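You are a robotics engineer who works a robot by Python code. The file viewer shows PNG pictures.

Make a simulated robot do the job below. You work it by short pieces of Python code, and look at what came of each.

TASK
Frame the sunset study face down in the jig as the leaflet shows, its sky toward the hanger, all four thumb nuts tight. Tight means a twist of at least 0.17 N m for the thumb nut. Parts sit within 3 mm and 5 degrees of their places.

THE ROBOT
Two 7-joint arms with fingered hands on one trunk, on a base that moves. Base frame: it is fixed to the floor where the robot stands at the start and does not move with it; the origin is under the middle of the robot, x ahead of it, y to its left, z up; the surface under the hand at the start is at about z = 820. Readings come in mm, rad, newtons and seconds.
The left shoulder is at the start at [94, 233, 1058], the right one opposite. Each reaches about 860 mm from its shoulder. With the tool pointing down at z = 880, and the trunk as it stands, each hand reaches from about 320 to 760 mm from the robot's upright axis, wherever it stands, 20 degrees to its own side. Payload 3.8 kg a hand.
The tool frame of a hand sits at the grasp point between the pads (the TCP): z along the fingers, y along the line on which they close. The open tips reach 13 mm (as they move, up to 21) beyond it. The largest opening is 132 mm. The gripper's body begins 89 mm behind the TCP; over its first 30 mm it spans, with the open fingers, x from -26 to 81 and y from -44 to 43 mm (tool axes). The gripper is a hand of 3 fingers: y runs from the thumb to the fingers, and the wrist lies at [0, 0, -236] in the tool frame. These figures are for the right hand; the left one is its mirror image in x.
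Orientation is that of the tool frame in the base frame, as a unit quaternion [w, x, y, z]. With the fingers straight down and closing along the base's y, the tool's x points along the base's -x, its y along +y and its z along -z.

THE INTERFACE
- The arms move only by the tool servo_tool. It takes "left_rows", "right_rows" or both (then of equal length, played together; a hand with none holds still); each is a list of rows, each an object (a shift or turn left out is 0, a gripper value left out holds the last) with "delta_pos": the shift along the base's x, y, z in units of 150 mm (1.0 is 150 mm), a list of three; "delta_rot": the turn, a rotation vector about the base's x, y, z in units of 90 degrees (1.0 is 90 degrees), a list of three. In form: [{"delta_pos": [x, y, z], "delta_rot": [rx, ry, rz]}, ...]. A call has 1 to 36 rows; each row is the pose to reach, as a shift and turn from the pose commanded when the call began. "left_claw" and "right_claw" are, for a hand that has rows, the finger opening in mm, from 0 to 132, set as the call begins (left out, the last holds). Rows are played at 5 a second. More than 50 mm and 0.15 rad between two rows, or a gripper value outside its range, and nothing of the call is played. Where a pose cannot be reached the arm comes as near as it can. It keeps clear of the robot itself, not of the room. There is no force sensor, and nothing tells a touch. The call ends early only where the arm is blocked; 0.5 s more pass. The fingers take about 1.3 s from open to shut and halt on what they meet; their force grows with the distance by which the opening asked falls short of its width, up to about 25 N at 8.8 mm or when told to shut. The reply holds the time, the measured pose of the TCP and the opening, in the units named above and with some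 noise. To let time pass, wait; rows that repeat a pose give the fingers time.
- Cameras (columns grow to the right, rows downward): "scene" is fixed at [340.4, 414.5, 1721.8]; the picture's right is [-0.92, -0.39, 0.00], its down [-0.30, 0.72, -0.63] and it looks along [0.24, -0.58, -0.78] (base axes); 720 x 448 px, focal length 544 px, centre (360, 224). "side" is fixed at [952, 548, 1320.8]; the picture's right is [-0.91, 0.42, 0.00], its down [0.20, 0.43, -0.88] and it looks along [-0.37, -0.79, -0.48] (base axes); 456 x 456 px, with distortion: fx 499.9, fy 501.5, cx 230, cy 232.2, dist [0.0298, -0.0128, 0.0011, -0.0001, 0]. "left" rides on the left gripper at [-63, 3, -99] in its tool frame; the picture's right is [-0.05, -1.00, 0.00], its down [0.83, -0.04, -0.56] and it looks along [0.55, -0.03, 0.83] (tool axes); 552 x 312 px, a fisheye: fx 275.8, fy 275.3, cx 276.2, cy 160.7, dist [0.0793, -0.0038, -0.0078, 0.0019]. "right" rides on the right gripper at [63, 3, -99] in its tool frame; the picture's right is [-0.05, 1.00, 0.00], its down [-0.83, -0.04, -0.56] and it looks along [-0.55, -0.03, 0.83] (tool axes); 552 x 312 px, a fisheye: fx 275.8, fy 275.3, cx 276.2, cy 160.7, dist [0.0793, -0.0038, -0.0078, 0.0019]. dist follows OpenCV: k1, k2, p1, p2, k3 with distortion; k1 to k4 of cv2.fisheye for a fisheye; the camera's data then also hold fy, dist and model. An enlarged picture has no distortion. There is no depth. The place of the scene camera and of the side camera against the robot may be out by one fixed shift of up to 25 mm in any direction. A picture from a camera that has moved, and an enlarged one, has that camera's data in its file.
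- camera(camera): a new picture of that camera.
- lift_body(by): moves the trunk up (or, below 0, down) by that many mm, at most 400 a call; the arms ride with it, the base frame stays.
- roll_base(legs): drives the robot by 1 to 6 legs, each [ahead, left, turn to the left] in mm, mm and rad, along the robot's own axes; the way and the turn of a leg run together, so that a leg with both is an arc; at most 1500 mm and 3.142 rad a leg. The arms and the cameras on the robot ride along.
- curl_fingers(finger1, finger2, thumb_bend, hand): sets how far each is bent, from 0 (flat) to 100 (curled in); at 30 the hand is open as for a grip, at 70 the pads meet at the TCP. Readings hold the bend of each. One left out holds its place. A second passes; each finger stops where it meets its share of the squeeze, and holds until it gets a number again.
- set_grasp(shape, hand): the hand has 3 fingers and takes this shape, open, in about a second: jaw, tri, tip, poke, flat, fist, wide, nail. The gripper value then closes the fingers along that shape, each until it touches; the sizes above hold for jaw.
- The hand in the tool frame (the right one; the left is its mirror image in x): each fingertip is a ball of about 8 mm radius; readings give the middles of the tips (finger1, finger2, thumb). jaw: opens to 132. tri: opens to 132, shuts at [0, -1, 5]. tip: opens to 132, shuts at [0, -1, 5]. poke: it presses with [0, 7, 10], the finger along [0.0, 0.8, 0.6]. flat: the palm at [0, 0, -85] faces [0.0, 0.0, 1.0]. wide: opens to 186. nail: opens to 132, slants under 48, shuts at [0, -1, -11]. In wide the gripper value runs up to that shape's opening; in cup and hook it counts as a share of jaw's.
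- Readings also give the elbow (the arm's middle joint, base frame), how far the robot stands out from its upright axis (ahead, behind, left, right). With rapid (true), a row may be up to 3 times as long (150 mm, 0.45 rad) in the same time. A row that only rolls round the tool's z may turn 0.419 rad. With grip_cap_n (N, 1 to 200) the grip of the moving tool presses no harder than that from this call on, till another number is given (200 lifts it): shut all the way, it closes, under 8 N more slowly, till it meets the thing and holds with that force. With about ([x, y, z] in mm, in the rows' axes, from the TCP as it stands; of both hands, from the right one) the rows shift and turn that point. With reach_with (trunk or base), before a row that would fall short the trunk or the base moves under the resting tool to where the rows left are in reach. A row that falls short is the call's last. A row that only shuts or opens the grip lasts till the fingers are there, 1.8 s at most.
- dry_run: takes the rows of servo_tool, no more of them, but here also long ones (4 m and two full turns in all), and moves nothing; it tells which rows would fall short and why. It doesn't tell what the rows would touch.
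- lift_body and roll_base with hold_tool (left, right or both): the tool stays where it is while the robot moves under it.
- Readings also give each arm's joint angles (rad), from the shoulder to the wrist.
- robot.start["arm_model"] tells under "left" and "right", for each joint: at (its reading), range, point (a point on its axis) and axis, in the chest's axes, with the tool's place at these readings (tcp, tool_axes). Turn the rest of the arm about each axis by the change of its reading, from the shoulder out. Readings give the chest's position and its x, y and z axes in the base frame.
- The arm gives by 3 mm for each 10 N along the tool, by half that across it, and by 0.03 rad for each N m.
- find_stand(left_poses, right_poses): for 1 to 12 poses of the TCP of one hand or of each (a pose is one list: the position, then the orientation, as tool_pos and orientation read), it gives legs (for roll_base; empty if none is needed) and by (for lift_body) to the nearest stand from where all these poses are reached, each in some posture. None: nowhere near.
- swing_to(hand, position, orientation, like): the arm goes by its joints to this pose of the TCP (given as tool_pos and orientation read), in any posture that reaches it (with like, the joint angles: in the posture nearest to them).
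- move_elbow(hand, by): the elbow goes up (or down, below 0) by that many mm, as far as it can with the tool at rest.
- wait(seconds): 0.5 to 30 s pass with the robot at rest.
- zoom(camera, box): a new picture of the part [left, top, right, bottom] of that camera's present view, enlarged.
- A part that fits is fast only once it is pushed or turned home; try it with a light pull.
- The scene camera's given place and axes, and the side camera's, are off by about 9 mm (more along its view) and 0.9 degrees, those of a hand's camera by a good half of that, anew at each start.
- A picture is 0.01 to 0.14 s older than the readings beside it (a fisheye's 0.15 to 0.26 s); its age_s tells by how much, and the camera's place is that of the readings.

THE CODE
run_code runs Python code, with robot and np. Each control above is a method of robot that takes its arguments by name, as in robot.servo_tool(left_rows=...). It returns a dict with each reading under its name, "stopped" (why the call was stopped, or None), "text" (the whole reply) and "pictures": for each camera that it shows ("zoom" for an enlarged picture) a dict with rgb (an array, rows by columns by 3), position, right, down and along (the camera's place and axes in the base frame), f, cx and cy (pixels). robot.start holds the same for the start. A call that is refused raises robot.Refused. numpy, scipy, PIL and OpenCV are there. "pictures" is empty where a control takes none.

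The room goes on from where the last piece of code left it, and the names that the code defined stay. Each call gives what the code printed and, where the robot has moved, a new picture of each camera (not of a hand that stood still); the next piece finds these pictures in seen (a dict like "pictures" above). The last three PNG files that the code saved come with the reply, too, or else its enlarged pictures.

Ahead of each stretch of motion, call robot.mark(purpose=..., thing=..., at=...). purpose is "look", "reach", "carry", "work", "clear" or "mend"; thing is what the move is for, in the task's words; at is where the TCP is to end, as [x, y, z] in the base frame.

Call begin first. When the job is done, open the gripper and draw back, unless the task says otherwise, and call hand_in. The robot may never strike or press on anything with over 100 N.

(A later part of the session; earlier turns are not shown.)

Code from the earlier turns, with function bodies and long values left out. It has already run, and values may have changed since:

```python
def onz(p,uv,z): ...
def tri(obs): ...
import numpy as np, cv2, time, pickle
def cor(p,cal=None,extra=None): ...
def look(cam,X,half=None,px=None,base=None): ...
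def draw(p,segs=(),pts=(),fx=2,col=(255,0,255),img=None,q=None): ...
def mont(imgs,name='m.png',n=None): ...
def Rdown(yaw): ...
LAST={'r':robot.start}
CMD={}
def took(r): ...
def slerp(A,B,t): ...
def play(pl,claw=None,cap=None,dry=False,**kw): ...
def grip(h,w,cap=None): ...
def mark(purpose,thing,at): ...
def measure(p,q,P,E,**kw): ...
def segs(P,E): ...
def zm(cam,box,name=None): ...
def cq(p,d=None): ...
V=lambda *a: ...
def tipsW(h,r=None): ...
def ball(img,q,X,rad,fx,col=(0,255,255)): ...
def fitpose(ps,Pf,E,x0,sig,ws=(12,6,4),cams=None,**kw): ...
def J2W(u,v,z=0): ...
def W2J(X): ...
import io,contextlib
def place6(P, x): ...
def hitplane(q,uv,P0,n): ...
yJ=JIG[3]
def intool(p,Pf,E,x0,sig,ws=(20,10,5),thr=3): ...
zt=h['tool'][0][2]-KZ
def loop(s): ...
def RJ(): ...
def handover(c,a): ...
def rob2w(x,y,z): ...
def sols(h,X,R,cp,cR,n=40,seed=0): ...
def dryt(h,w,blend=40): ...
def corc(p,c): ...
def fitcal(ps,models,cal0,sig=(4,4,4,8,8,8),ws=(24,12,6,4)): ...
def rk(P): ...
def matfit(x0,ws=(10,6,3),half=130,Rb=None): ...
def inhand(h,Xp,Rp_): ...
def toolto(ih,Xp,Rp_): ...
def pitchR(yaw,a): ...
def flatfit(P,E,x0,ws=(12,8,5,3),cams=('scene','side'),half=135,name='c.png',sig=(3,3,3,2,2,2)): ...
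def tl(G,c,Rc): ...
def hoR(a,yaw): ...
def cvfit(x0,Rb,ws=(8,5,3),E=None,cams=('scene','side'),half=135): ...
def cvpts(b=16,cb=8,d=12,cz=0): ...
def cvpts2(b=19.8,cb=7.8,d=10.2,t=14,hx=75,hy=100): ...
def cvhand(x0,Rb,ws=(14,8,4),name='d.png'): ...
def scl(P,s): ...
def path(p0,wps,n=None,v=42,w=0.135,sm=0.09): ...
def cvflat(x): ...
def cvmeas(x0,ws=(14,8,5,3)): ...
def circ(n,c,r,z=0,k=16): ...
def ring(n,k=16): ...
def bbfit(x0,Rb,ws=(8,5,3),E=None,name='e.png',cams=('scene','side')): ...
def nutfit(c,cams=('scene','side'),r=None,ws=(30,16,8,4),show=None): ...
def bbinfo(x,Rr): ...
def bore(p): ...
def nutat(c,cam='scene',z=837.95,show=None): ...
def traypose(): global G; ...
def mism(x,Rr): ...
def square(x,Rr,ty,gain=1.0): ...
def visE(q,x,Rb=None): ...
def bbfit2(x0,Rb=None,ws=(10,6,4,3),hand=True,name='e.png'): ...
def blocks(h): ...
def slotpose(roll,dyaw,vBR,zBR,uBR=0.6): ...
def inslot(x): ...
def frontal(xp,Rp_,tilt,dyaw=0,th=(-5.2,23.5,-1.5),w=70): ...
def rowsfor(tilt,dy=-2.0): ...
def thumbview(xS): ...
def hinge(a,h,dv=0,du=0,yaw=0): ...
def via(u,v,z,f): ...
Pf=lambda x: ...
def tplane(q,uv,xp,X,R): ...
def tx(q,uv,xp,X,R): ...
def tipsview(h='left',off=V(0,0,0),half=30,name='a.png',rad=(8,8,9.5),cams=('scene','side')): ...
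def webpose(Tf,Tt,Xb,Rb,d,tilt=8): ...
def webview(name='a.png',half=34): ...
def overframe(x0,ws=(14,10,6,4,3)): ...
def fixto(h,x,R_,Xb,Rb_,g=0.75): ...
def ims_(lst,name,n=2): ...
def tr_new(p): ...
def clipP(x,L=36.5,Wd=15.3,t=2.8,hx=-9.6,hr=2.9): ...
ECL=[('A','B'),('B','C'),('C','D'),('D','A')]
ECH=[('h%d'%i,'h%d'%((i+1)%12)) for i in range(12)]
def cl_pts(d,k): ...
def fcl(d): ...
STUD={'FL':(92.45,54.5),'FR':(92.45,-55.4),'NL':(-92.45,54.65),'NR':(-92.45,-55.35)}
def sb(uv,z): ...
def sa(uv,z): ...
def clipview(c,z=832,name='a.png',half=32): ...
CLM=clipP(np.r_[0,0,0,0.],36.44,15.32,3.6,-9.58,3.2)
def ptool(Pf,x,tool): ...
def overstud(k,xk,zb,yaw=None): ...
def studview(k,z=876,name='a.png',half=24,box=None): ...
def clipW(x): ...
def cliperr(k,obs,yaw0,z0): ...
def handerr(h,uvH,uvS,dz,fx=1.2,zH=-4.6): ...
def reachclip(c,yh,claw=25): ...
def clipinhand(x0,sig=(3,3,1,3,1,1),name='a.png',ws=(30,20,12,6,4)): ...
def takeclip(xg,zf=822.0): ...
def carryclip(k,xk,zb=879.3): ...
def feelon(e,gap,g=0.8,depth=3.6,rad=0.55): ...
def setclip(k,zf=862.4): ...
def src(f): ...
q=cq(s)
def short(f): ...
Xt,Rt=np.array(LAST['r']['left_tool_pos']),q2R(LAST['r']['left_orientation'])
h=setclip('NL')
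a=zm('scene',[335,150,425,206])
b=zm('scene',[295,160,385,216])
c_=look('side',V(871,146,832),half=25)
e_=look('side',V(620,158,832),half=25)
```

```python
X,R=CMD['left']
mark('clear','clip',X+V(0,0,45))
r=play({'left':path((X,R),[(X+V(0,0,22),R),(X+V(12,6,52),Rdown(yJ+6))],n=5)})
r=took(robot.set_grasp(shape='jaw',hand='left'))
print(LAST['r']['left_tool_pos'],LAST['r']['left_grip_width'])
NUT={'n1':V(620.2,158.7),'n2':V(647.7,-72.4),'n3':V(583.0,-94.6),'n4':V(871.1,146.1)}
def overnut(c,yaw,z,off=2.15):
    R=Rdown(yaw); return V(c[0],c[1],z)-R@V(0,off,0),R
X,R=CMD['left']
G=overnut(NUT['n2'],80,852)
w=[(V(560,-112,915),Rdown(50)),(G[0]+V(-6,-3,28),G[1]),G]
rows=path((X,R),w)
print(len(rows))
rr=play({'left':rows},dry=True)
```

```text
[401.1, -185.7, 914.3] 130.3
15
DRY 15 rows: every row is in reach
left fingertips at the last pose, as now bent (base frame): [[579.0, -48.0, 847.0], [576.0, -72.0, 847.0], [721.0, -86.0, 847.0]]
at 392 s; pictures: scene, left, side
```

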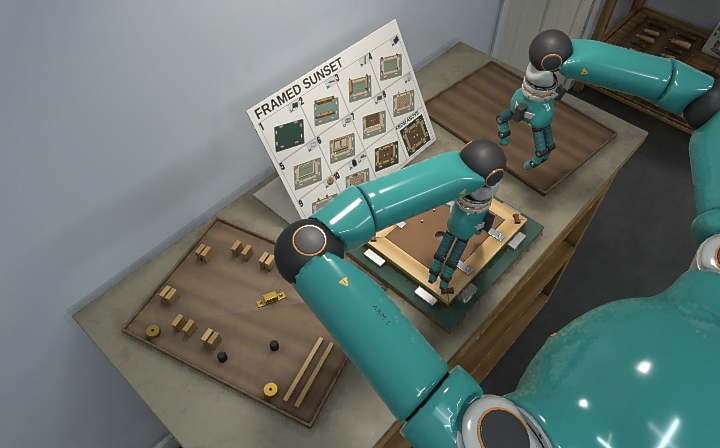

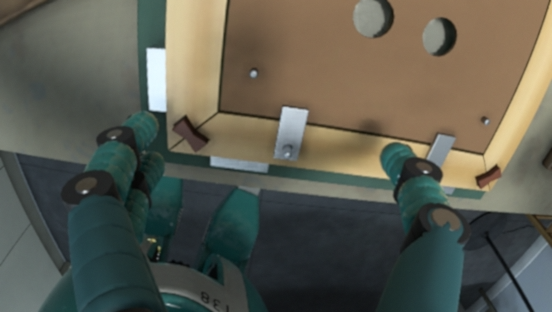

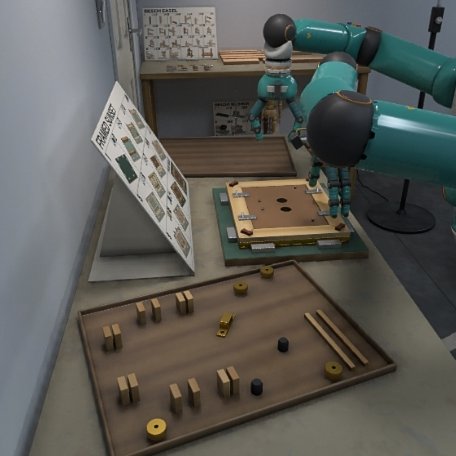

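```python
mark('reach','thumb nut',G[0]-V(0,0,13))
r=play({'left':rows},{'left':34},cap=200)
print(r['left_tool_pos'],r['left_grip_width'],r['left_fingertips'],r['stopped'],r['left_joint angles'])
h=zm('left',[215,75,345,215])
d_=look('side',V(647.7,-72.4,838),half=40)
mont([h['rgb'],d_['rgb']],'a.png',2)
short(fitpose)
```

```text
[648.2, -73.0, 851.4] 33.9 [[-11.8, 25.6, 5.2], [11.8, 24.2, 4.9], [0.4, -26.5, 4.6]] None [1.95, 1.23, -1.417, 1.696, -1.436, 1.457, 1.335]
fitpose Pf Ms qs w np array + NULL|self x0 float CALL x, cams COPY TO_BOOL to L3 POP_TOP ps GET_ITER p SWAP BUILD_LIST SWAP GET_ITER to L2 p cq + NULL p CALL LIST_APPEND to L1 END_FOR POP_TOP SWAP p qs ws GET_ITER to L7 w zip + NULL ps qs CALL GET_ITER p q SWAP BUILD_LIST SWAP GET_ITER to L6 UNPACK_SEQUENCE p, q measure + NULL p, q Pf x CALL E BUILD_TUPLE 'w' w BUILD_MAP kw DICT_MERGE CALL_FUNCTION_EX LIST_APPEND to L5 END_FOR POP_TOP SWAP q p Ms Ms Pf qs w BUILD_TUPLE <code object f at 0x7fe98217fbb0, file "code25", line 7> MAKE_FUNCTION closure f solve + NULL 'x' x BUILD_MAP f 'x' x0, sig BUILD_TUPLE BUILD_MAP 'cauchy' True ('loss', 'cov') CALL_KW UNPACK_SEQUENCE s, sd s 'x' BINARY_SUBSCR x to L4 END_FOR POP_TOP f 'x' x BUILD_MAP CALL 0.5 * r print + NULL 'fit' x 'sd' sd 'x' BINARY_SUBSCR 'n' Ms GET_ITER M SWAP BUILD_LIST SWAP GET_ITER to L9 M len + NULL M CALL LIST_APPEND to L8 END_FOR POP_TOP SWAP M 'med' round + NULL float + NULL np median + NULL|self np abs + NULL|self r CALL CALL CALL 2 CALL CALL POP_TOP x Ms BUILD_TUPLE RETURN_VALUE SWAP POP_TOP SWAP p RERAISE SWAP POP_TOP SWAP q p RERAISE SWAP POP_TOP SWAP M RERAISE
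at 396 s; pictures: scene, left, side, a.png
```

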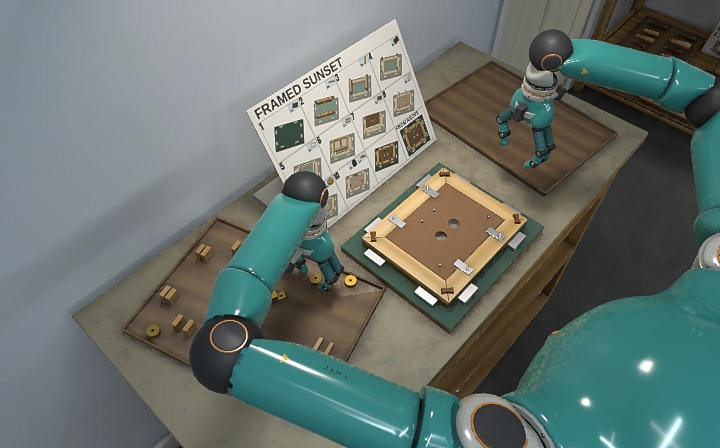

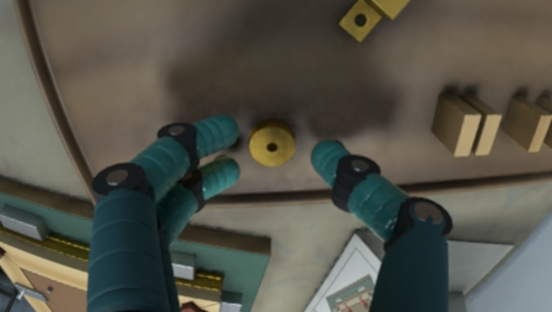

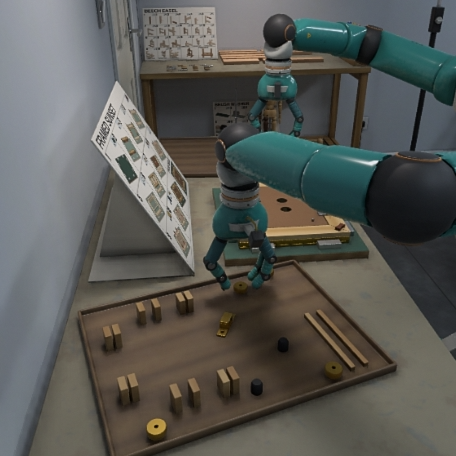

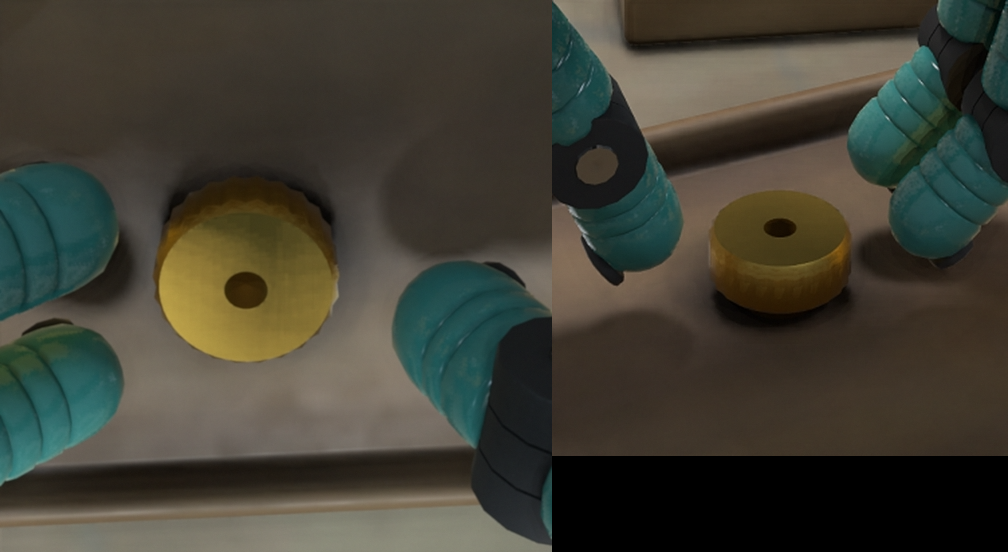

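```python
def circ(r,z,n=24): 
    a=np.arange(n)*2*np.pi/n
    return [V(r*np.cos(t),r*np.sin(t),z) for t in a]
q=cor(h,'tool')
Xt,Rt=h['tool']
zt=Xt[2]-837.95
pt=hitplane(q,V(246,290),V(0,0,zt),V(0,0,1.))
print(pt,zt)
for uv in [(160,287),(332,287),(246,213),(246,361),(153,270),(339,280)]:
    p_=hitplane(q,V(*uv),V(0,0,zt),V(0,0,1.)); print(uv,p_-pt)
print(onz(cor(h),V(246,290),837.95), onz(cq(d_),V(779-552,228),837.95))
print(tri([(cor(h),V(246,290)),(cq(d_),V(779-552,228))]))
# thumb nail
print(tri([(cor(h),V(518,275)),(cq(d_),V(618-552,282))]),tipsW('left'))
print(list(CLM.keys())[:12],ECL,ECH[:2])
```

```text
Traceback (most recent call last):
  File "code289", line 4, in <module>
    q=cor(h,'tool')
TypeError: string indices must be integers, not 'str'
at 396 s; pictures: none, as the robot has not moved
```

```python
short(intool); short(cor); short(ptool); short(place6); short(measure); short(draw)
print(list(CLM.keys())[:12],ECL,ECH[:2])
```

```text
intool Pf Rt Xt p 'tool' BINARY_SUBSCR UNPACK_SEQUENCE Xt Rt cor + NULL p CALL q Pf Rt Xt BUILD_TUPLE <code object P at 0x563f34893040, file "code68", line 9> MAKE_FUNCTION closure P fitpose + NULL p BUILD_LIST P, E x0, sig ws, q BUILD_LIST thr ('ws', 'cams', 'thr') CALL_KW UNPACK_SEQUENCE x, Ms x, P x CALL q BUILD_TUPLE RETURN_VALUE
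cor cal COPY TO_BOOL to L1 POP_TOP CAL p 'cam' BINARY_SUBSCR BINARY_SUBSCR c extra to L2 c, extra + c camR + NULL p CALL T R, R rv + NULL c 3 6 BINARY_SLICE 0.001 * CALL @ R2 dict + NULL p CALL q np array + NULL|self p 'position' BINARY_SUBSCR CALL R, c None 3 BINARY_SLICE @ + q 'position' STORE_SUBSCR R2 T UNPACK_SEQUENCE q 'right' STORE_SUBSCR q 'down' STORE_SUBSCR q 'along' STORE_SUBSCR q RETURN_VALUE
ptool tool UNPACK_SEQUENCE Xt, Rt Rt Rz + NULL x 3 BINARY_SUBSCR CALL @ np diag + NULL|self BUILD_LIST (1.0, -1, -1) LIST_EXTEND CALL @ rv + NULL np radians + NULL|self x 4 BINARY_SUBSCR CALL np radians + NULL|self x 5 BINARY_SUBSCR CALL 0 BUILD_LIST CALL @ R dict + NULL zip + NULL Pf np array + NULL|self list + NULL Pf values + NULL|self CALL CALL CALL R T @ Xt + Rt, x None 3 BINARY_SLICE @ + CALL CALL RETURN_VALUE
place6 Rz + NULL JIG 3 BINARY_SUBSCR x 3 BINARY_SUBSCR + CALL rv + NULL np radians + NULL|self x 4 BINARY_SUBSCR CALL np radians + NULL|self x 5 BINARY_SUBSCR CALL 0 BUILD_LIST CALL @ R J2W + NULL x None 3 BINARY_SLICE CALL_FUNCTION_EX o dict + NULL zip + NULL P np array + NULL|self list + NULL P values + NULL|self CALL CALL CALL R T @ o + CALL CALL RETURN_VALUE
measure BUILD_LIST out E GET_ITER to L3 UNPACK_SEQUENCE a, b medge + NULL p, q P, a BINARY_SUBSCR P, b BINARY_SUBSCR BUILD_TUPLE BUILD_MAP kw DICT_MERGE CALL_FUNCTION_EX m m to L2 to L1 out append + NULL|self a, b m 0 BINARY_SUBSCR m 1 BINARY_SUBSCR BUILD_TUPLE CALL POP_TOP to L1 END_FOR POP_TOP out RETURN_VALUE
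draw q COPY TO_BOOL to L1 POP_TOP cor + NULL p CALL q img to L2 cv2 resize + NULL|self p 'rgb' BINARY_SUBSCR None fx, fx cv2 INTER_CUBIC ('fx', 'fy', 'interpolation') CALL_KW img segs GET_ITER to L7 UNPACK_SEQUENCE a, b np linspace + NULL|self 0 1 'dist' p CONTAINS_OP to L4 8 to L5 2 CALL None None BUILD_SLICE None BUILD_TUPLE BINARY_SUBSCR t proj + NULL q np array + NULL|self a CALL 1 t - * np array + NULL|self b CALL t * + CALL fx * 0.5 - uv np abs + NULL|self uv CALL max + NULL|self CALL 20000 bool(<) to L6 to L3 cv2 polylines + NULL|self img np round + NULL|self uv 16 * CALL astype + NULL|self np int32 CALL BUILD_LIST False col 1 cv2 LINE_AA 4 CALL POP_TOP to L3 END_FOR POP_TOP pts GET_ITER to L10 X proj + NULL q, X CALL 0 BINARY_SUBSCR fx * 0.5 - uv np abs + NULL|self uv CALL max + NULL|self CALL 20000 bool(<) to L9 to L8 cv2 drawMarker + NULL|self img tuple + NULL np round + NULL|self uv CALL astype + NULL|self int CALL tolist + NULL|self CALL CALL col cv2 MARKER_CROSS 11 1 CALL POP_TOP to L8 END_FOR POP_TOP img RETURN_VALUE
['A', 'Ab', 'B', 'Bb', 'C', 'Cb', 'D', 'Db', 'h0', 'h1', 'h2', 'h3'] [('A', 'B'), ('B', 'C'), ('C', 'D'), ('D', 'A')] [('h0', 'h1'), ('h1', 'h2')]
at 396 s; pictures: none, as the robot has not moved
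```

```python
def circ(r,z,n=24): 
    a=np.arange(n)*2*np.pi/n
    return [V(r*np.cos(t),r*np.sin(t),z) for t in a]
def T_(h,P):
    Xt,Rt=h['tool']; return Rt.T@(np.array(P)-Xt)
q=cor(h)
pt=onz(q,V(246,290),837.95)
print(pt,T_(h,pt))
for uv in [(160,287),(332,287),(246,213),(246,361),(153,270),(339,280)]:
    print(uv,np.linalg.norm(onz(q,V(*uv),837.95)-pt))
print(onz(cq(d_),V(779-552,228),837.95))
print(tri([(q,V(246,290)),(cq(d_),V(779-552,228))]))
nl=tri([(q,V(518,275)),(cq(d_),V(618-552,282))]); print(nl)
print(tipsW('left'))
c0=V(647.7,-72.4,0)
def ring(c,r,z): 
    P=[c*V(1,1,0)+p for p in circ(r,z)]
    return list(zip(P,P[1:]+P[:1]))
d2=look('side',V(647.7,-72.4,832),half=20)
n4=look('side',V(871.1,146.1,832),half=20)
def nutrings(c,zt=837.95): return ring(c,11.1,zt)+ring(c,2.7,zt)+ring(c,12,zt-1)+ring(c,12,zt-10)+ring(c,5,zt-13.85)
mont([draw(d2,nutrings(c0),fx=1.8),draw(n4,nutrings(V(871.1,146.1,0)),fx=1.8)],'a.png',2)
```

```text
[644.46 -75.45 837.95] [ 2.27  3.25 13.22]
(160, 287) 11.369437270609827
(332, 287) 11.372295841374637
(246, 213) 11.366668377400615
(246, 361) 11.493437830226975
(153, 270) 12.511620792274874
(339, 280) 12.339899257012986
[647.91 -72.57 837.95]
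(array([644.26, -78.97, 832.63]), [0.4032793285597118, 0.4032793285597154])
(array([679.09, -76.49, 835.58]), [2.3684719941248193, 2.3684719941249557])
[[625.01 -56.93 846.32]
 [622.3  -80.42 846.59]
 [674.21 -77.98 846.68]]
at 396 s; pictures: a.png
```

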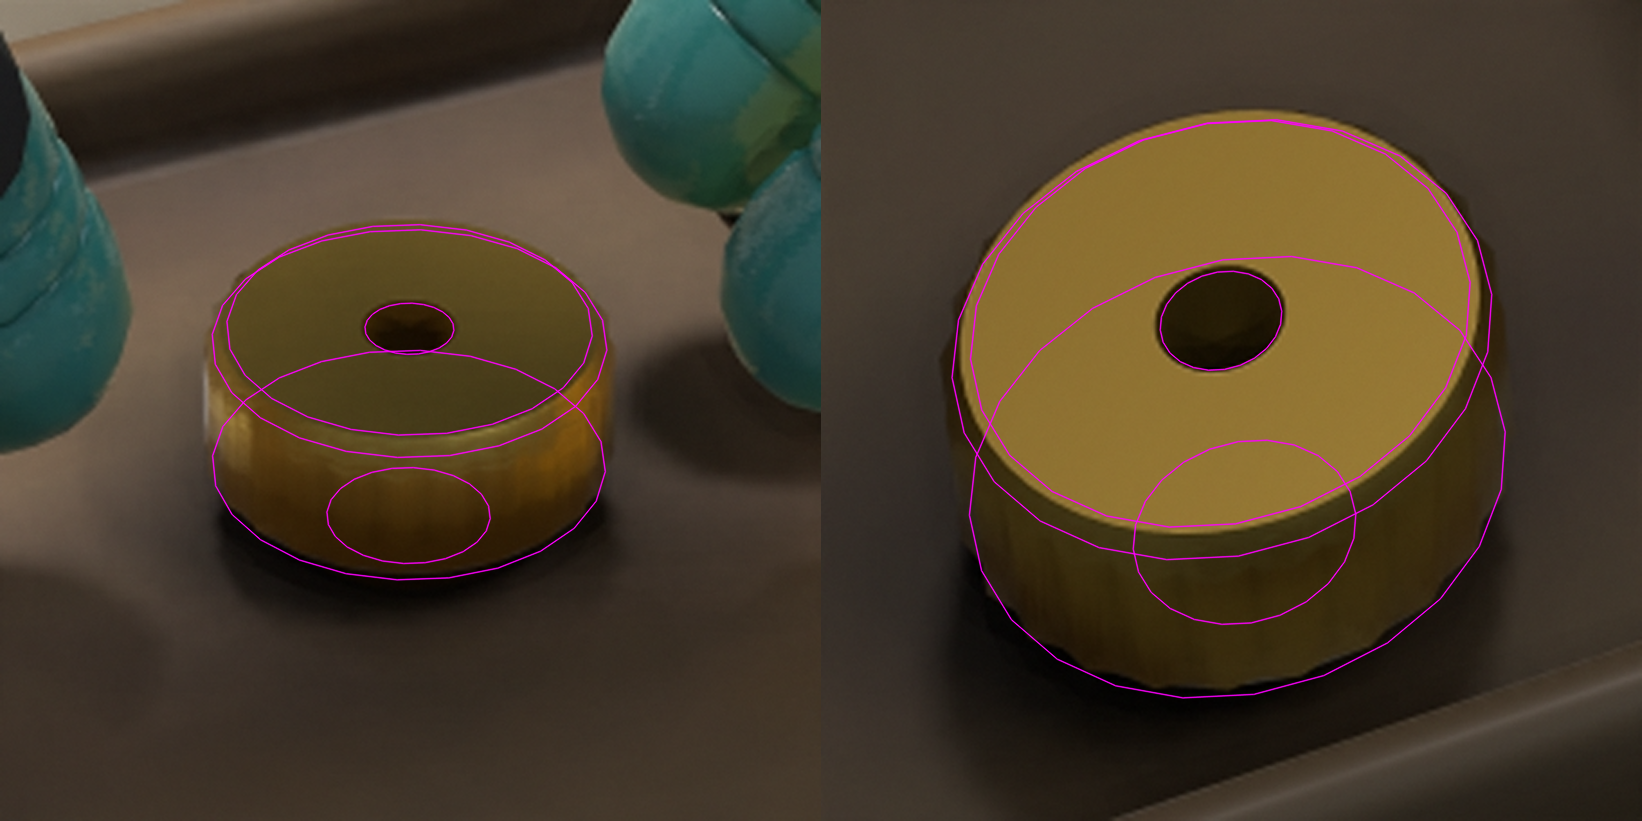

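```python
short(tipsview); short(ball)
tw=tipsW('left')
ims=[]
s=look('scene',V(647.7,-72.4,842),half=40)
for p,q,fx in [(h,cor(h),1.1),(s,cq(s),1.3),(d_,cq(d_),1.3)]:
    im=draw(p,[],fx=fx,q=q)
    if p is h:
        Xt,Rt=h['tool']; tws=[Xt+Rt@np.array(t) for t in LAST['r']['left_fingertips']]
    else: tws=tw
    for X_,rad in zip(tws,(8,8,9.3)): ball(im,q,X_,rad,fx)
    ims.append(im)
mont(ims,'a.png',2)
```

```text
tipsview tipsW + NULL h CALL Tp BUILD_LIST ims 0.5 Tp 0 BINARY_SUBSCR Tp 1 BINARY_SUBSCR + * Tp 2 BINARY_SUBSCR BUILD_TUPLE GET_ITER to L6 c_ cams GET_ITER to L5 cam look + NULL cam, c_ half ('half',) CALL_KW p cq + NULL p CALL q draw + NULL p BUILD_LIST 1.0 ('fx',) CALL_KW im zip + NULL Tp, rad CALL GET_ITER to L4 UNPACK_SEQUENCE t, rd ball + NULL im, q t, off + rd 1.0 CALL POP_TOP to L3 END_FOR POP_TOP ims append + NULL|self im CALL POP_TOP to L2 END_FOR POP_TOP to L1 END_FOR POP_TOP mont + NULL ims, name 2 ('n',) CALL_KW POP_TOP None
ball proj + NULL q, X CALL 0 BINARY_SUBSCR fx * uv np array + NULL|self X CALL q 'position' BINARY_SUBSCR - q 'along' BINARY_SUBSCR @ dd cv2 circle + NULL|self img tuple + NULL np round + NULL|self uv CALL astype + NULL|self int CALL tolist + NULL|self CALL CALL int + NULL rad, q 'f' BINARY_SUBSCR * dd / fx * CALL col 1 cv2 LINE_AA CALL POP_TOP img RETURN_VALUE
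at 396 s; pictures: a.png
```

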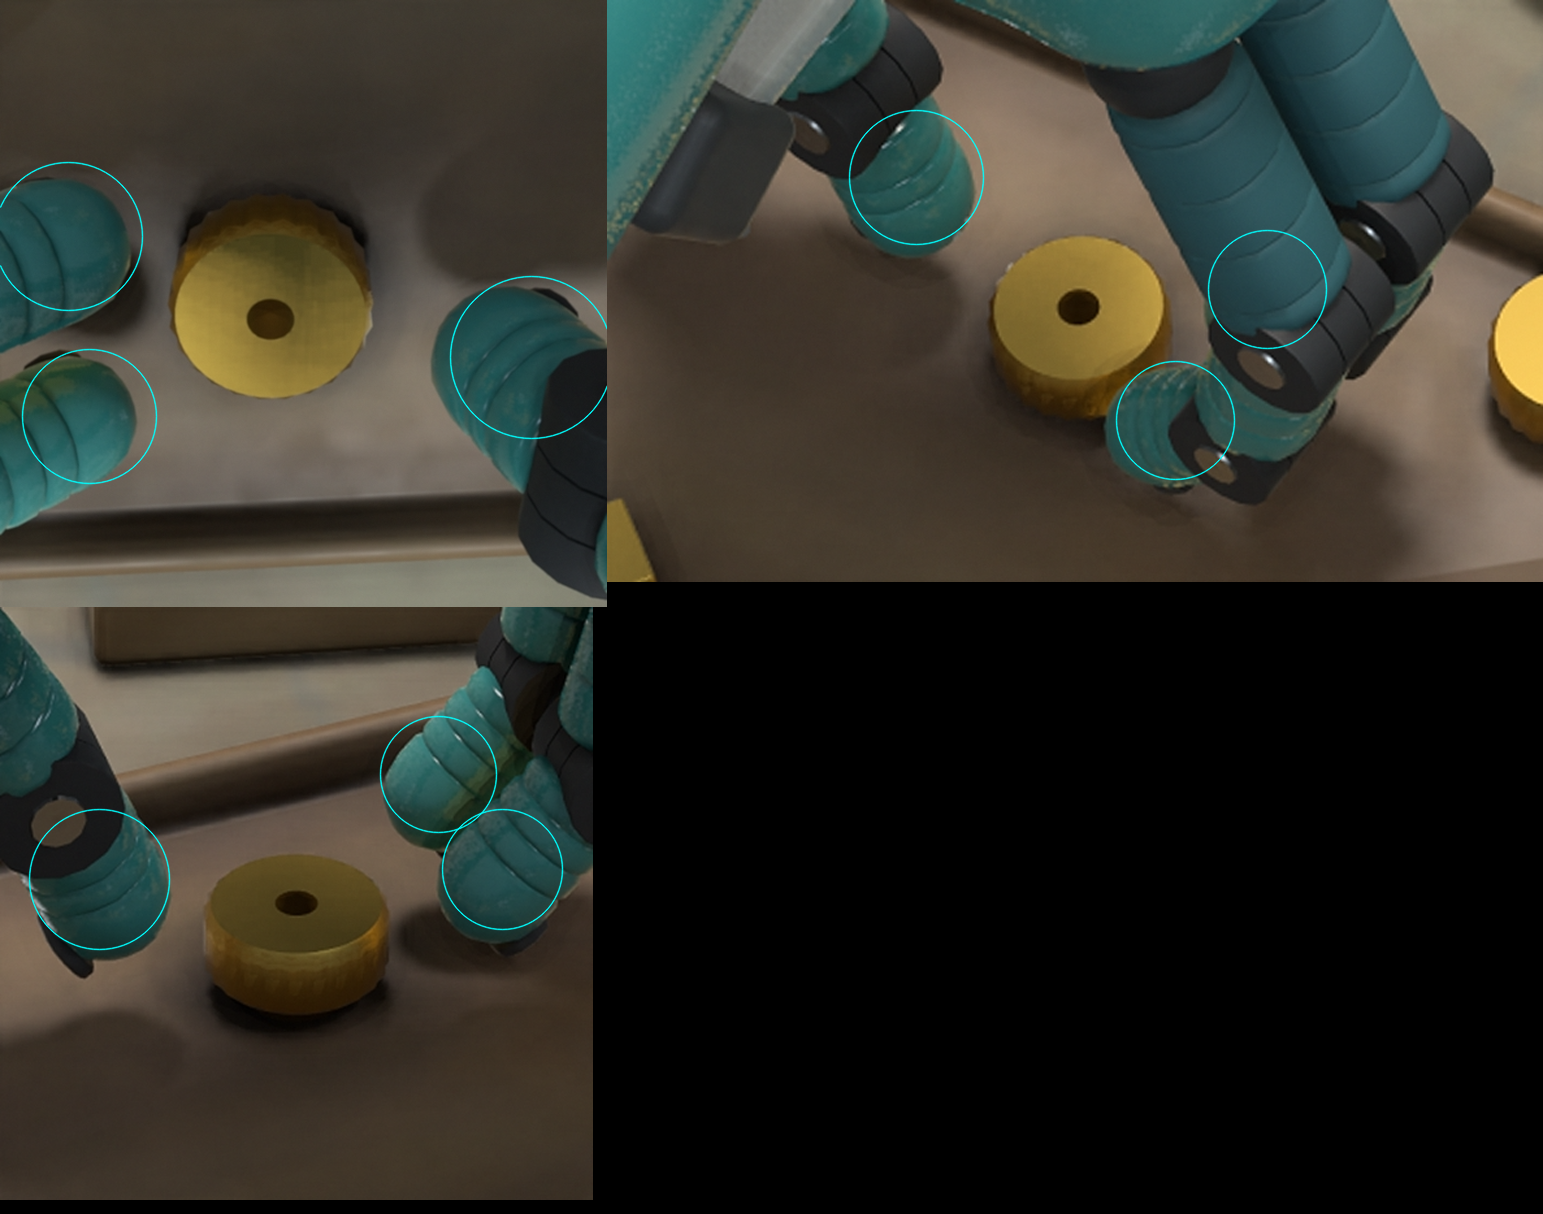

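```python
X,R=CMD['left']
d=R@V(1.8,-0.4,0)
r=play({'left':[(V(X[0]+d[0],X[1]+d[1],z_),R) for z_ in (847,842,839.6)]})
print(r['left_tool_pos'])
r=grip('left',0,12)
print(r['left_tool_pos'],r['left_grip_width'],r['left_fingertips'])
h=zm('left',[215,85,345,225])
d_=look('side',V(647.7,-72.4,835),half=34)
mont([cv2.resize(h['rgb'],None,fx=1.3,fy=1.3),cv2.resize(d_['rgb'],None,fx=1.6,fy=1.6)],'a.png',2)
```

```text
[648.7, -73.8, 839.1]
[648.9, -73.9, 839.3] 20.6 [[-11.9, 18.6, 4.9], [11.4, 17.4, 5.1], [-0.6, -18.4, 3.9]]
at 398 s; pictures: scene, left, side, a.png
```

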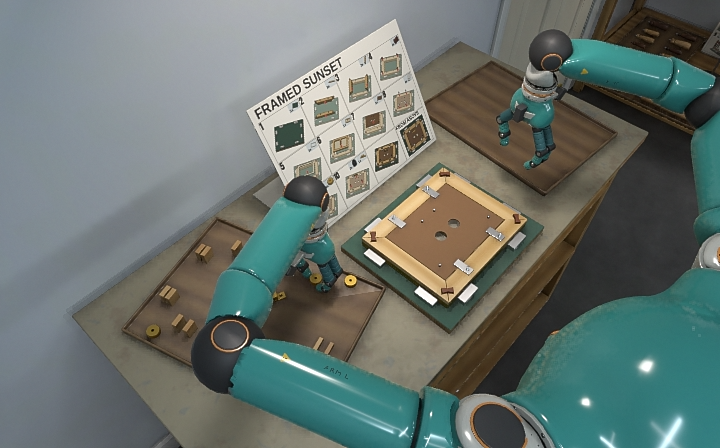

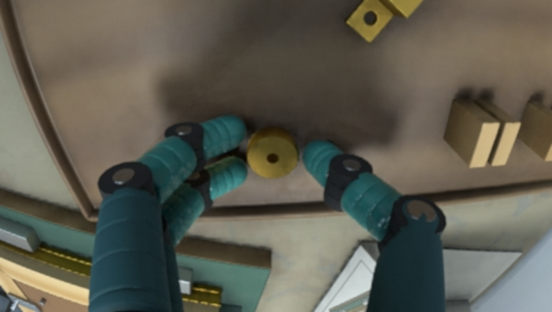

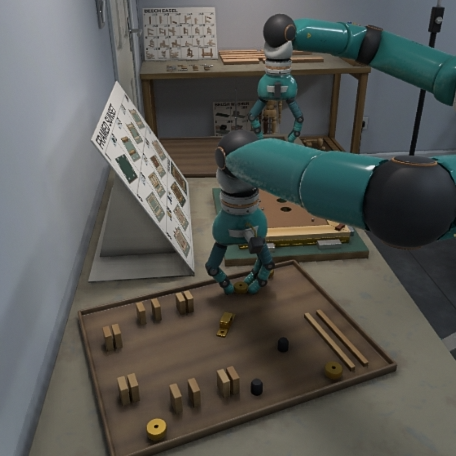

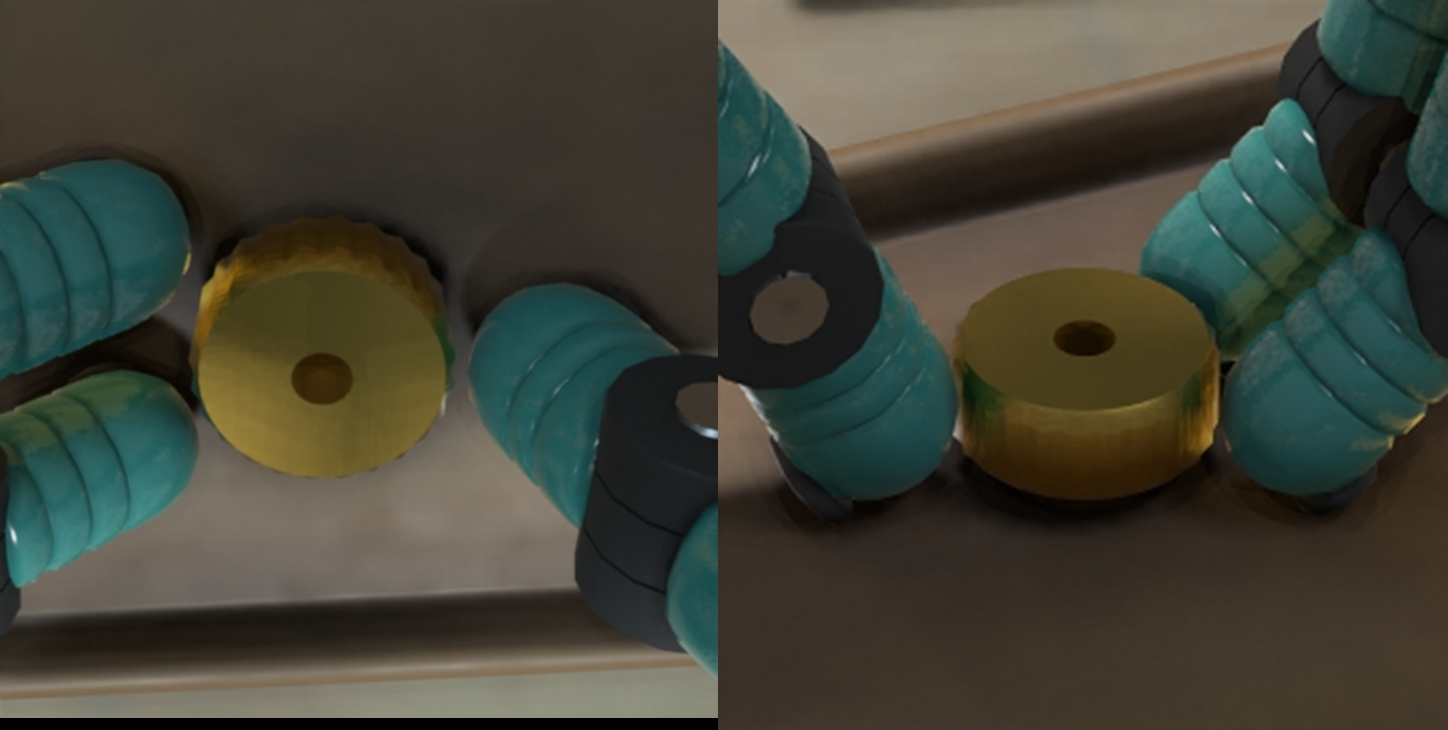

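```python
NBX=[215,85,345,225]
h=zm('left',NBX)
d_=look('side',V(647.7,-72.4,835),half=34)
mont([cv2.resize(h['rgb'],None,fx=1.3,fy=1.3),cv2.resize(d_['rgb'],None,fx=1.6,fy=1.6)],'a.png',2)
print(LAST['r']['text'][:400])
```

```text
t: 397.6
left_tool_pos: [648.9, -73.9, 839.3]
left_orientation: [-0.001, -0.642, 0.767, 0.001]
left_grip_width: 20.6
left_shape: jaw
left_bend: [63.0, 64.0, 64.0]
left_fingertips: [[-11.9, 18.6, 4.9], [11.4, 17.4, 5.1], [-0.6, -18.4, 3.9]]
left_joint angles: [1.93, 1.22, -1.422, 1.693, -1.454, 1.436, 1.339]
left_elbow: [602.3, 218.4, 1113.7]
right_tool_pos: [360.6, -455.7, 949.9]
right_orientation
at 398 s; pictures: a.png
```

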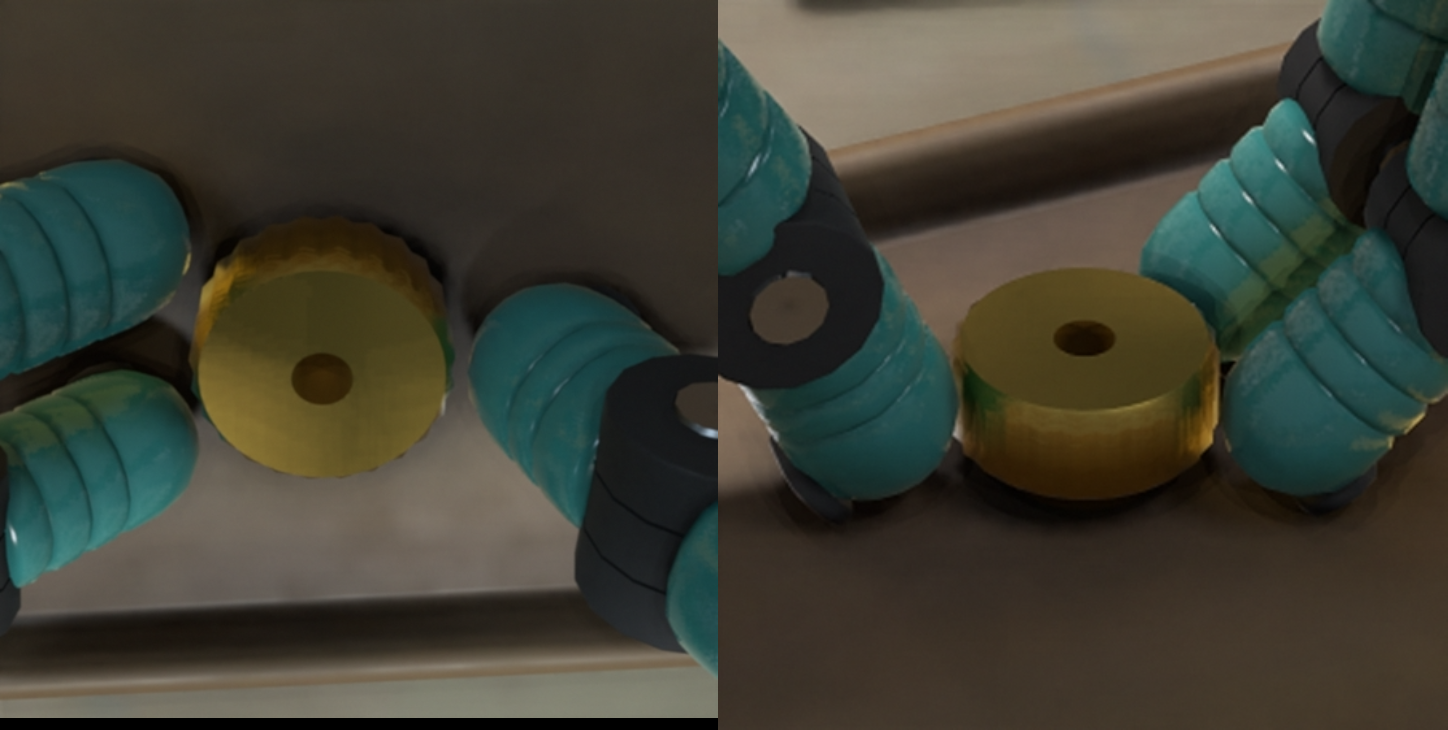

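```python
def carrynut(k,yaw,z,off=V(0,2.3,0),dry=False):
    X,R=CMD['left']
    Rn=Rdown(yaw); T=(J2W(*STUD[k],z)-Rn@off,Rn)
    d=T[0]-X; d[2]=0; L=np.linalg.norm(d); d/=L
    w=[(X+V(0,0,40),R),(X+d*35+V(0,0,78),slerp(R,Rn,0.2)),(T[0]-d*25+V(0,0,20),Rn),(T[0]+V(0,0,7),Rn),T]
    S=(X+V(0,0,12),R)
    rows=path(S,w)
    rows=[(X+V(0,0,4),R),S]+path(S,w,n=len(rows)+1)
    with contextlib.redirect_stdout(io.StringIO()): rr=play({'left':rows},dry=True)
    if 'every row' not in rr['text'] or dry: print(rr['text'][:300]); return None
    mark('carry','thumb nut',T[0]-V(0,0,10))
    r=play({'left':rows})
    print(len(rows),r['left_tool_pos'],T[0],r['left_grip_width'],r['stopped'],r['left_joint angles'])
    return r
r=carrynut('FL',85,898.5)
def nutview(k,z=884,half=26,name='a.png',box=None):
    c=J2W(*STUD[k],z)
    h=zm('left',box or [215,75,345,215]); s=look('scene',c,half=half); d_=look('side',c,half=half)
    ax=[(J2W(*STUD[k],862.75),J2W(*STUD[k],900))]
    mont([draw(h,[],fx=1.3),draw(d_,ax,fx=1.6),draw(s,ax,fx=1.0)],name,2)
    return h,s,d_
h,s,d_=nutview('FL')
```

```text
12 [554.9, -253.5, 898.4] [ 555.41 -251.19  898.5 ] 16.9 None [2.143, 0.698, -1.4, 1.319, -1.395, 1.566, 1.611]
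at 401 s; pictures: scene, left, side, a.png
```

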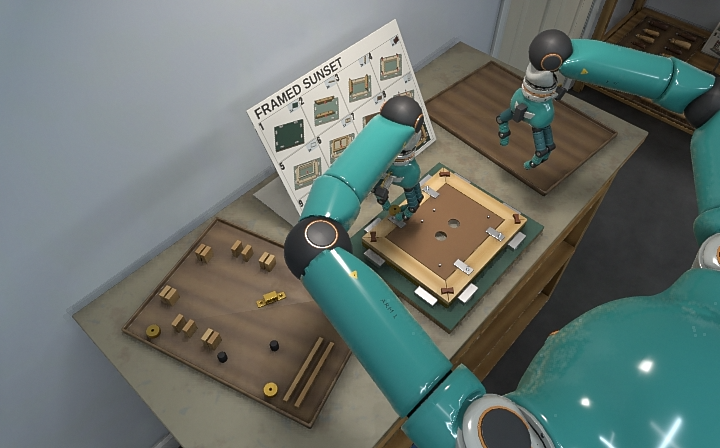

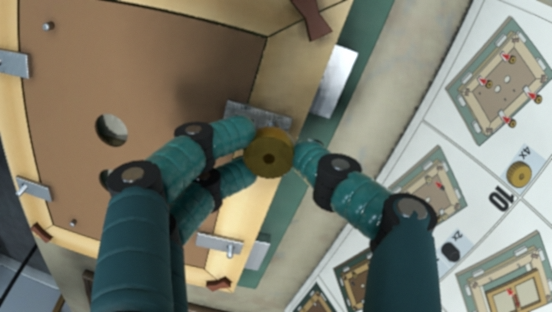

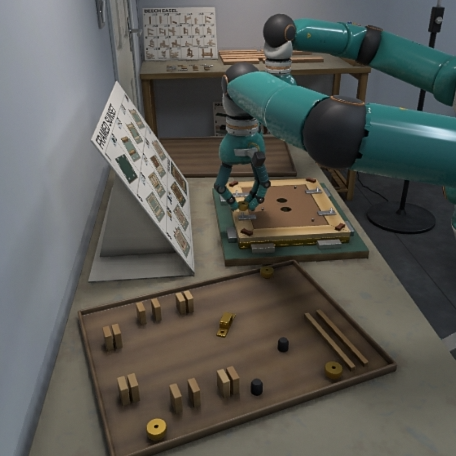

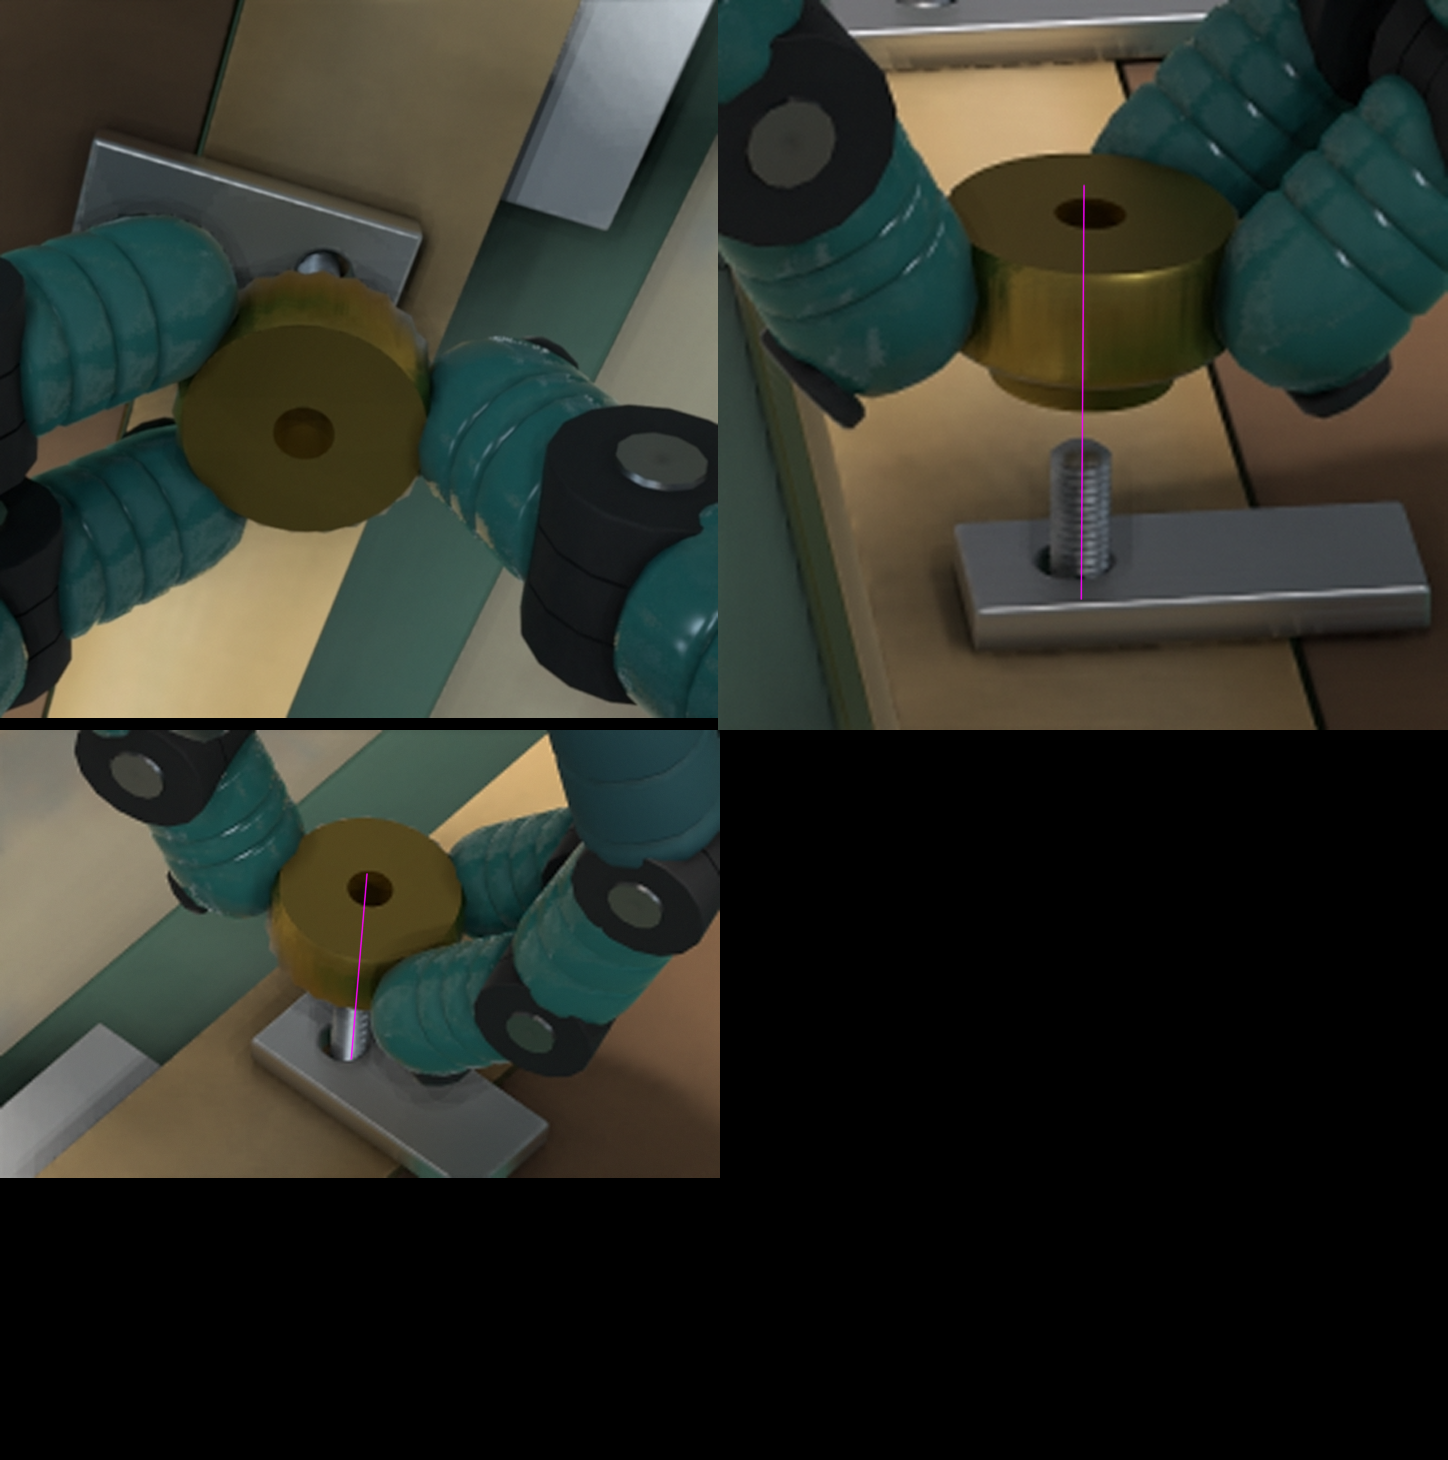

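```python
NM={};EN_top=[];EN_bore=[];EN_col=[];EN_low=[]
for nm,r_,z_,n_,E_ in [('t',11.5,0,24,EN_top),('b',2.9,0,12,EN_bore),('c',7.7,-13.85,16,EN_col),('l',12.2,-9.5,24,EN_low)]:
    for i,p in enumerate(circ(r_,z_,n_)):
        NM[nm+str(i)]=p*V(1/np.cos(np.pi/n_)**0.67,1/np.cos(np.pi/n_)**0.67,1); E_.append((nm+str(i),nm+str((i+1)%n_)))
NM['T']=V(0,0,0.);NM['B']=V(0,0,-13.85)
def nutW(x): return place6(NM,x)
def nutfit(k,s,d_,z0,x0=None,name='a.png',ws=(14,8,5,3)):
    u,v=STUD[k]
    x0=np.r_[u,v,z0,0,0,0.] if x0 is None else x0
    x,Ms=fitpose([s,d_],nutW,EN_top+EN_bore,x0,(2,2,2,1e-3,3,3),ws=ws,thr=1.5)
    P=nutW(x)
    print('top-stud',np.round(W2J(P['T'])[:2]-STUD[k],2),'bottom-stud',np.round(W2J(P['B'])[:2]-STUD[k],2),'bottom z',round(P['B'][2],2))
    E=EN_top+EN_bore+EN_col+EN_low
    mont([draw(s,segs(P,E),fx=1.4),draw(d_,segs(P,E),fx=1.7)],name,2)
    return x,P
T0=tri([(cq(s),V(370,888-730)),(cq(d_),V(1090-718,213)/1.6)]); print(W2J(T0[0]),T0[1])
x,P=nutfit('FL',s,d_,0,x0=np.r_[W2J(T0[0]),0,0,0])
```

```text
[ 91.94  54.39 897.35] [0.05029997108120081, 0.05029997108130942]
fit [ 91.84  54.37 897.36  -0.     0.31  -2.56] sd [0.02 0.02 0.02 0.   0.09 0.12] n [34, 27] med 0.27
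top-stud [-0.61 -0.13] bottom-stud [ 0.01 -0.05] bottom z 883.53
at 401 s; pictures: a.png
```

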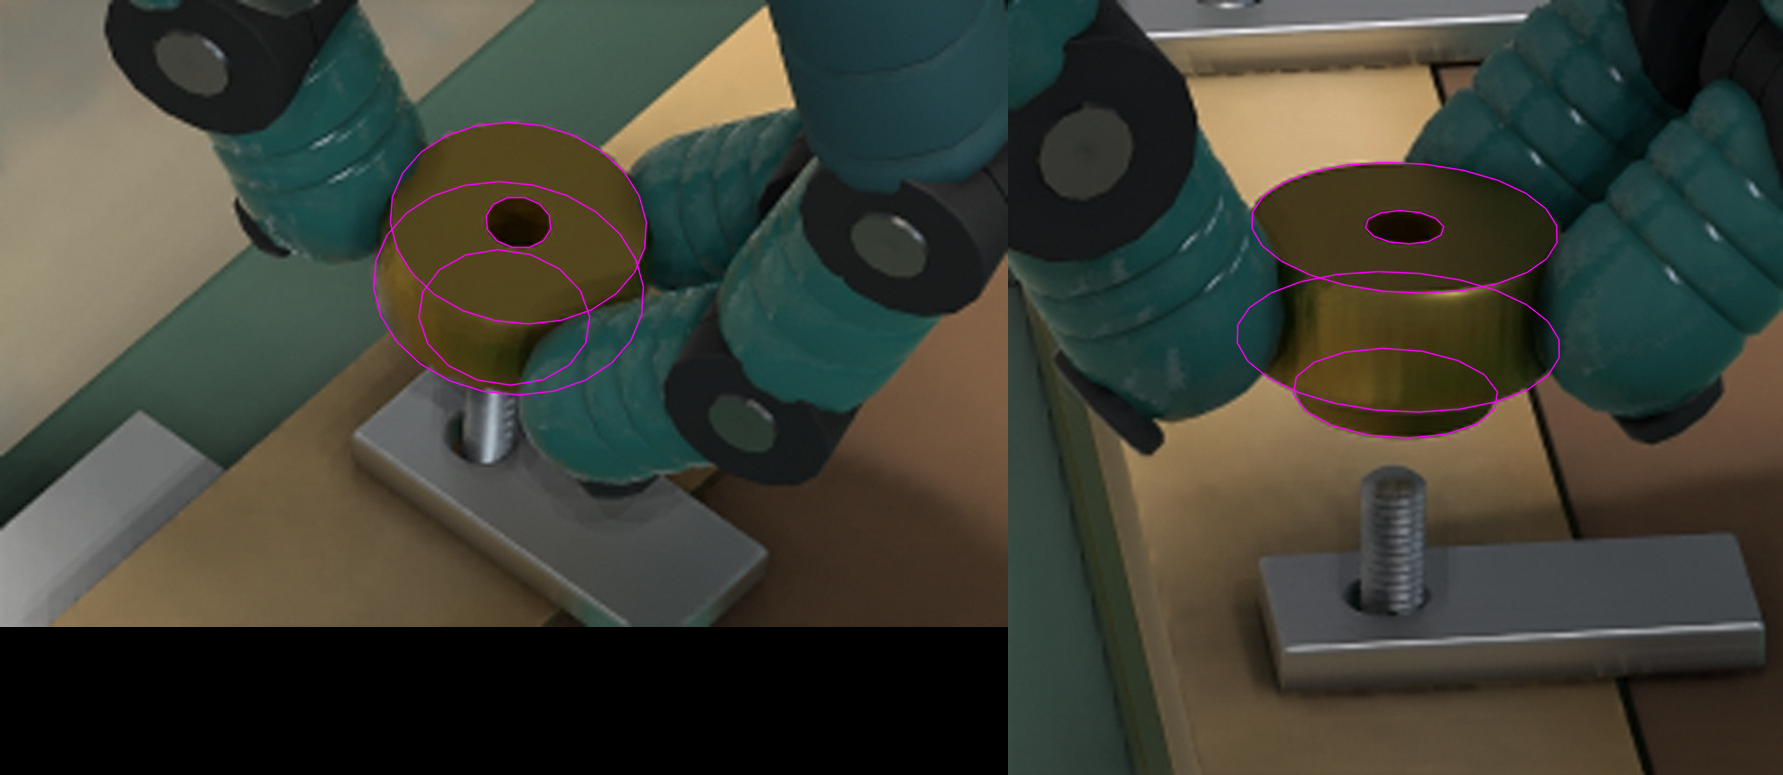

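```python
X,R=CMD['left']
r=play({'left':[(X+V(0,0,-dz),R) for dz in (3,5.5,7.2,8.5,9.5)]})
print(r['left_tool_pos'],CMD['left'][0],r['left_grip_width'],r['stopped'])
h,s,d_=nutview('FL',880,name='b.png')
x,P=nutfit('FL',s,d_,0,x0=x+np.r_[0,0,-8.5,0,0,0],ws=(25,14,8,5,3))
```

```text
[554.1, -250.7, 889.0] [ 555.41 -251.19  889.  ] 16.9 None
fit [ 91.57  55.35 886.31  -0.     0.07  -2.7 ] sd [0.02 0.02 0.02 0.   0.09 0.12] n [35, 26] med 0.23
top-stud [-0.88  0.85] bottom-stud [-0.23  0.87] bottom z 872.47
at 402 s; pictures: scene, left, side, b.png, a.png
```

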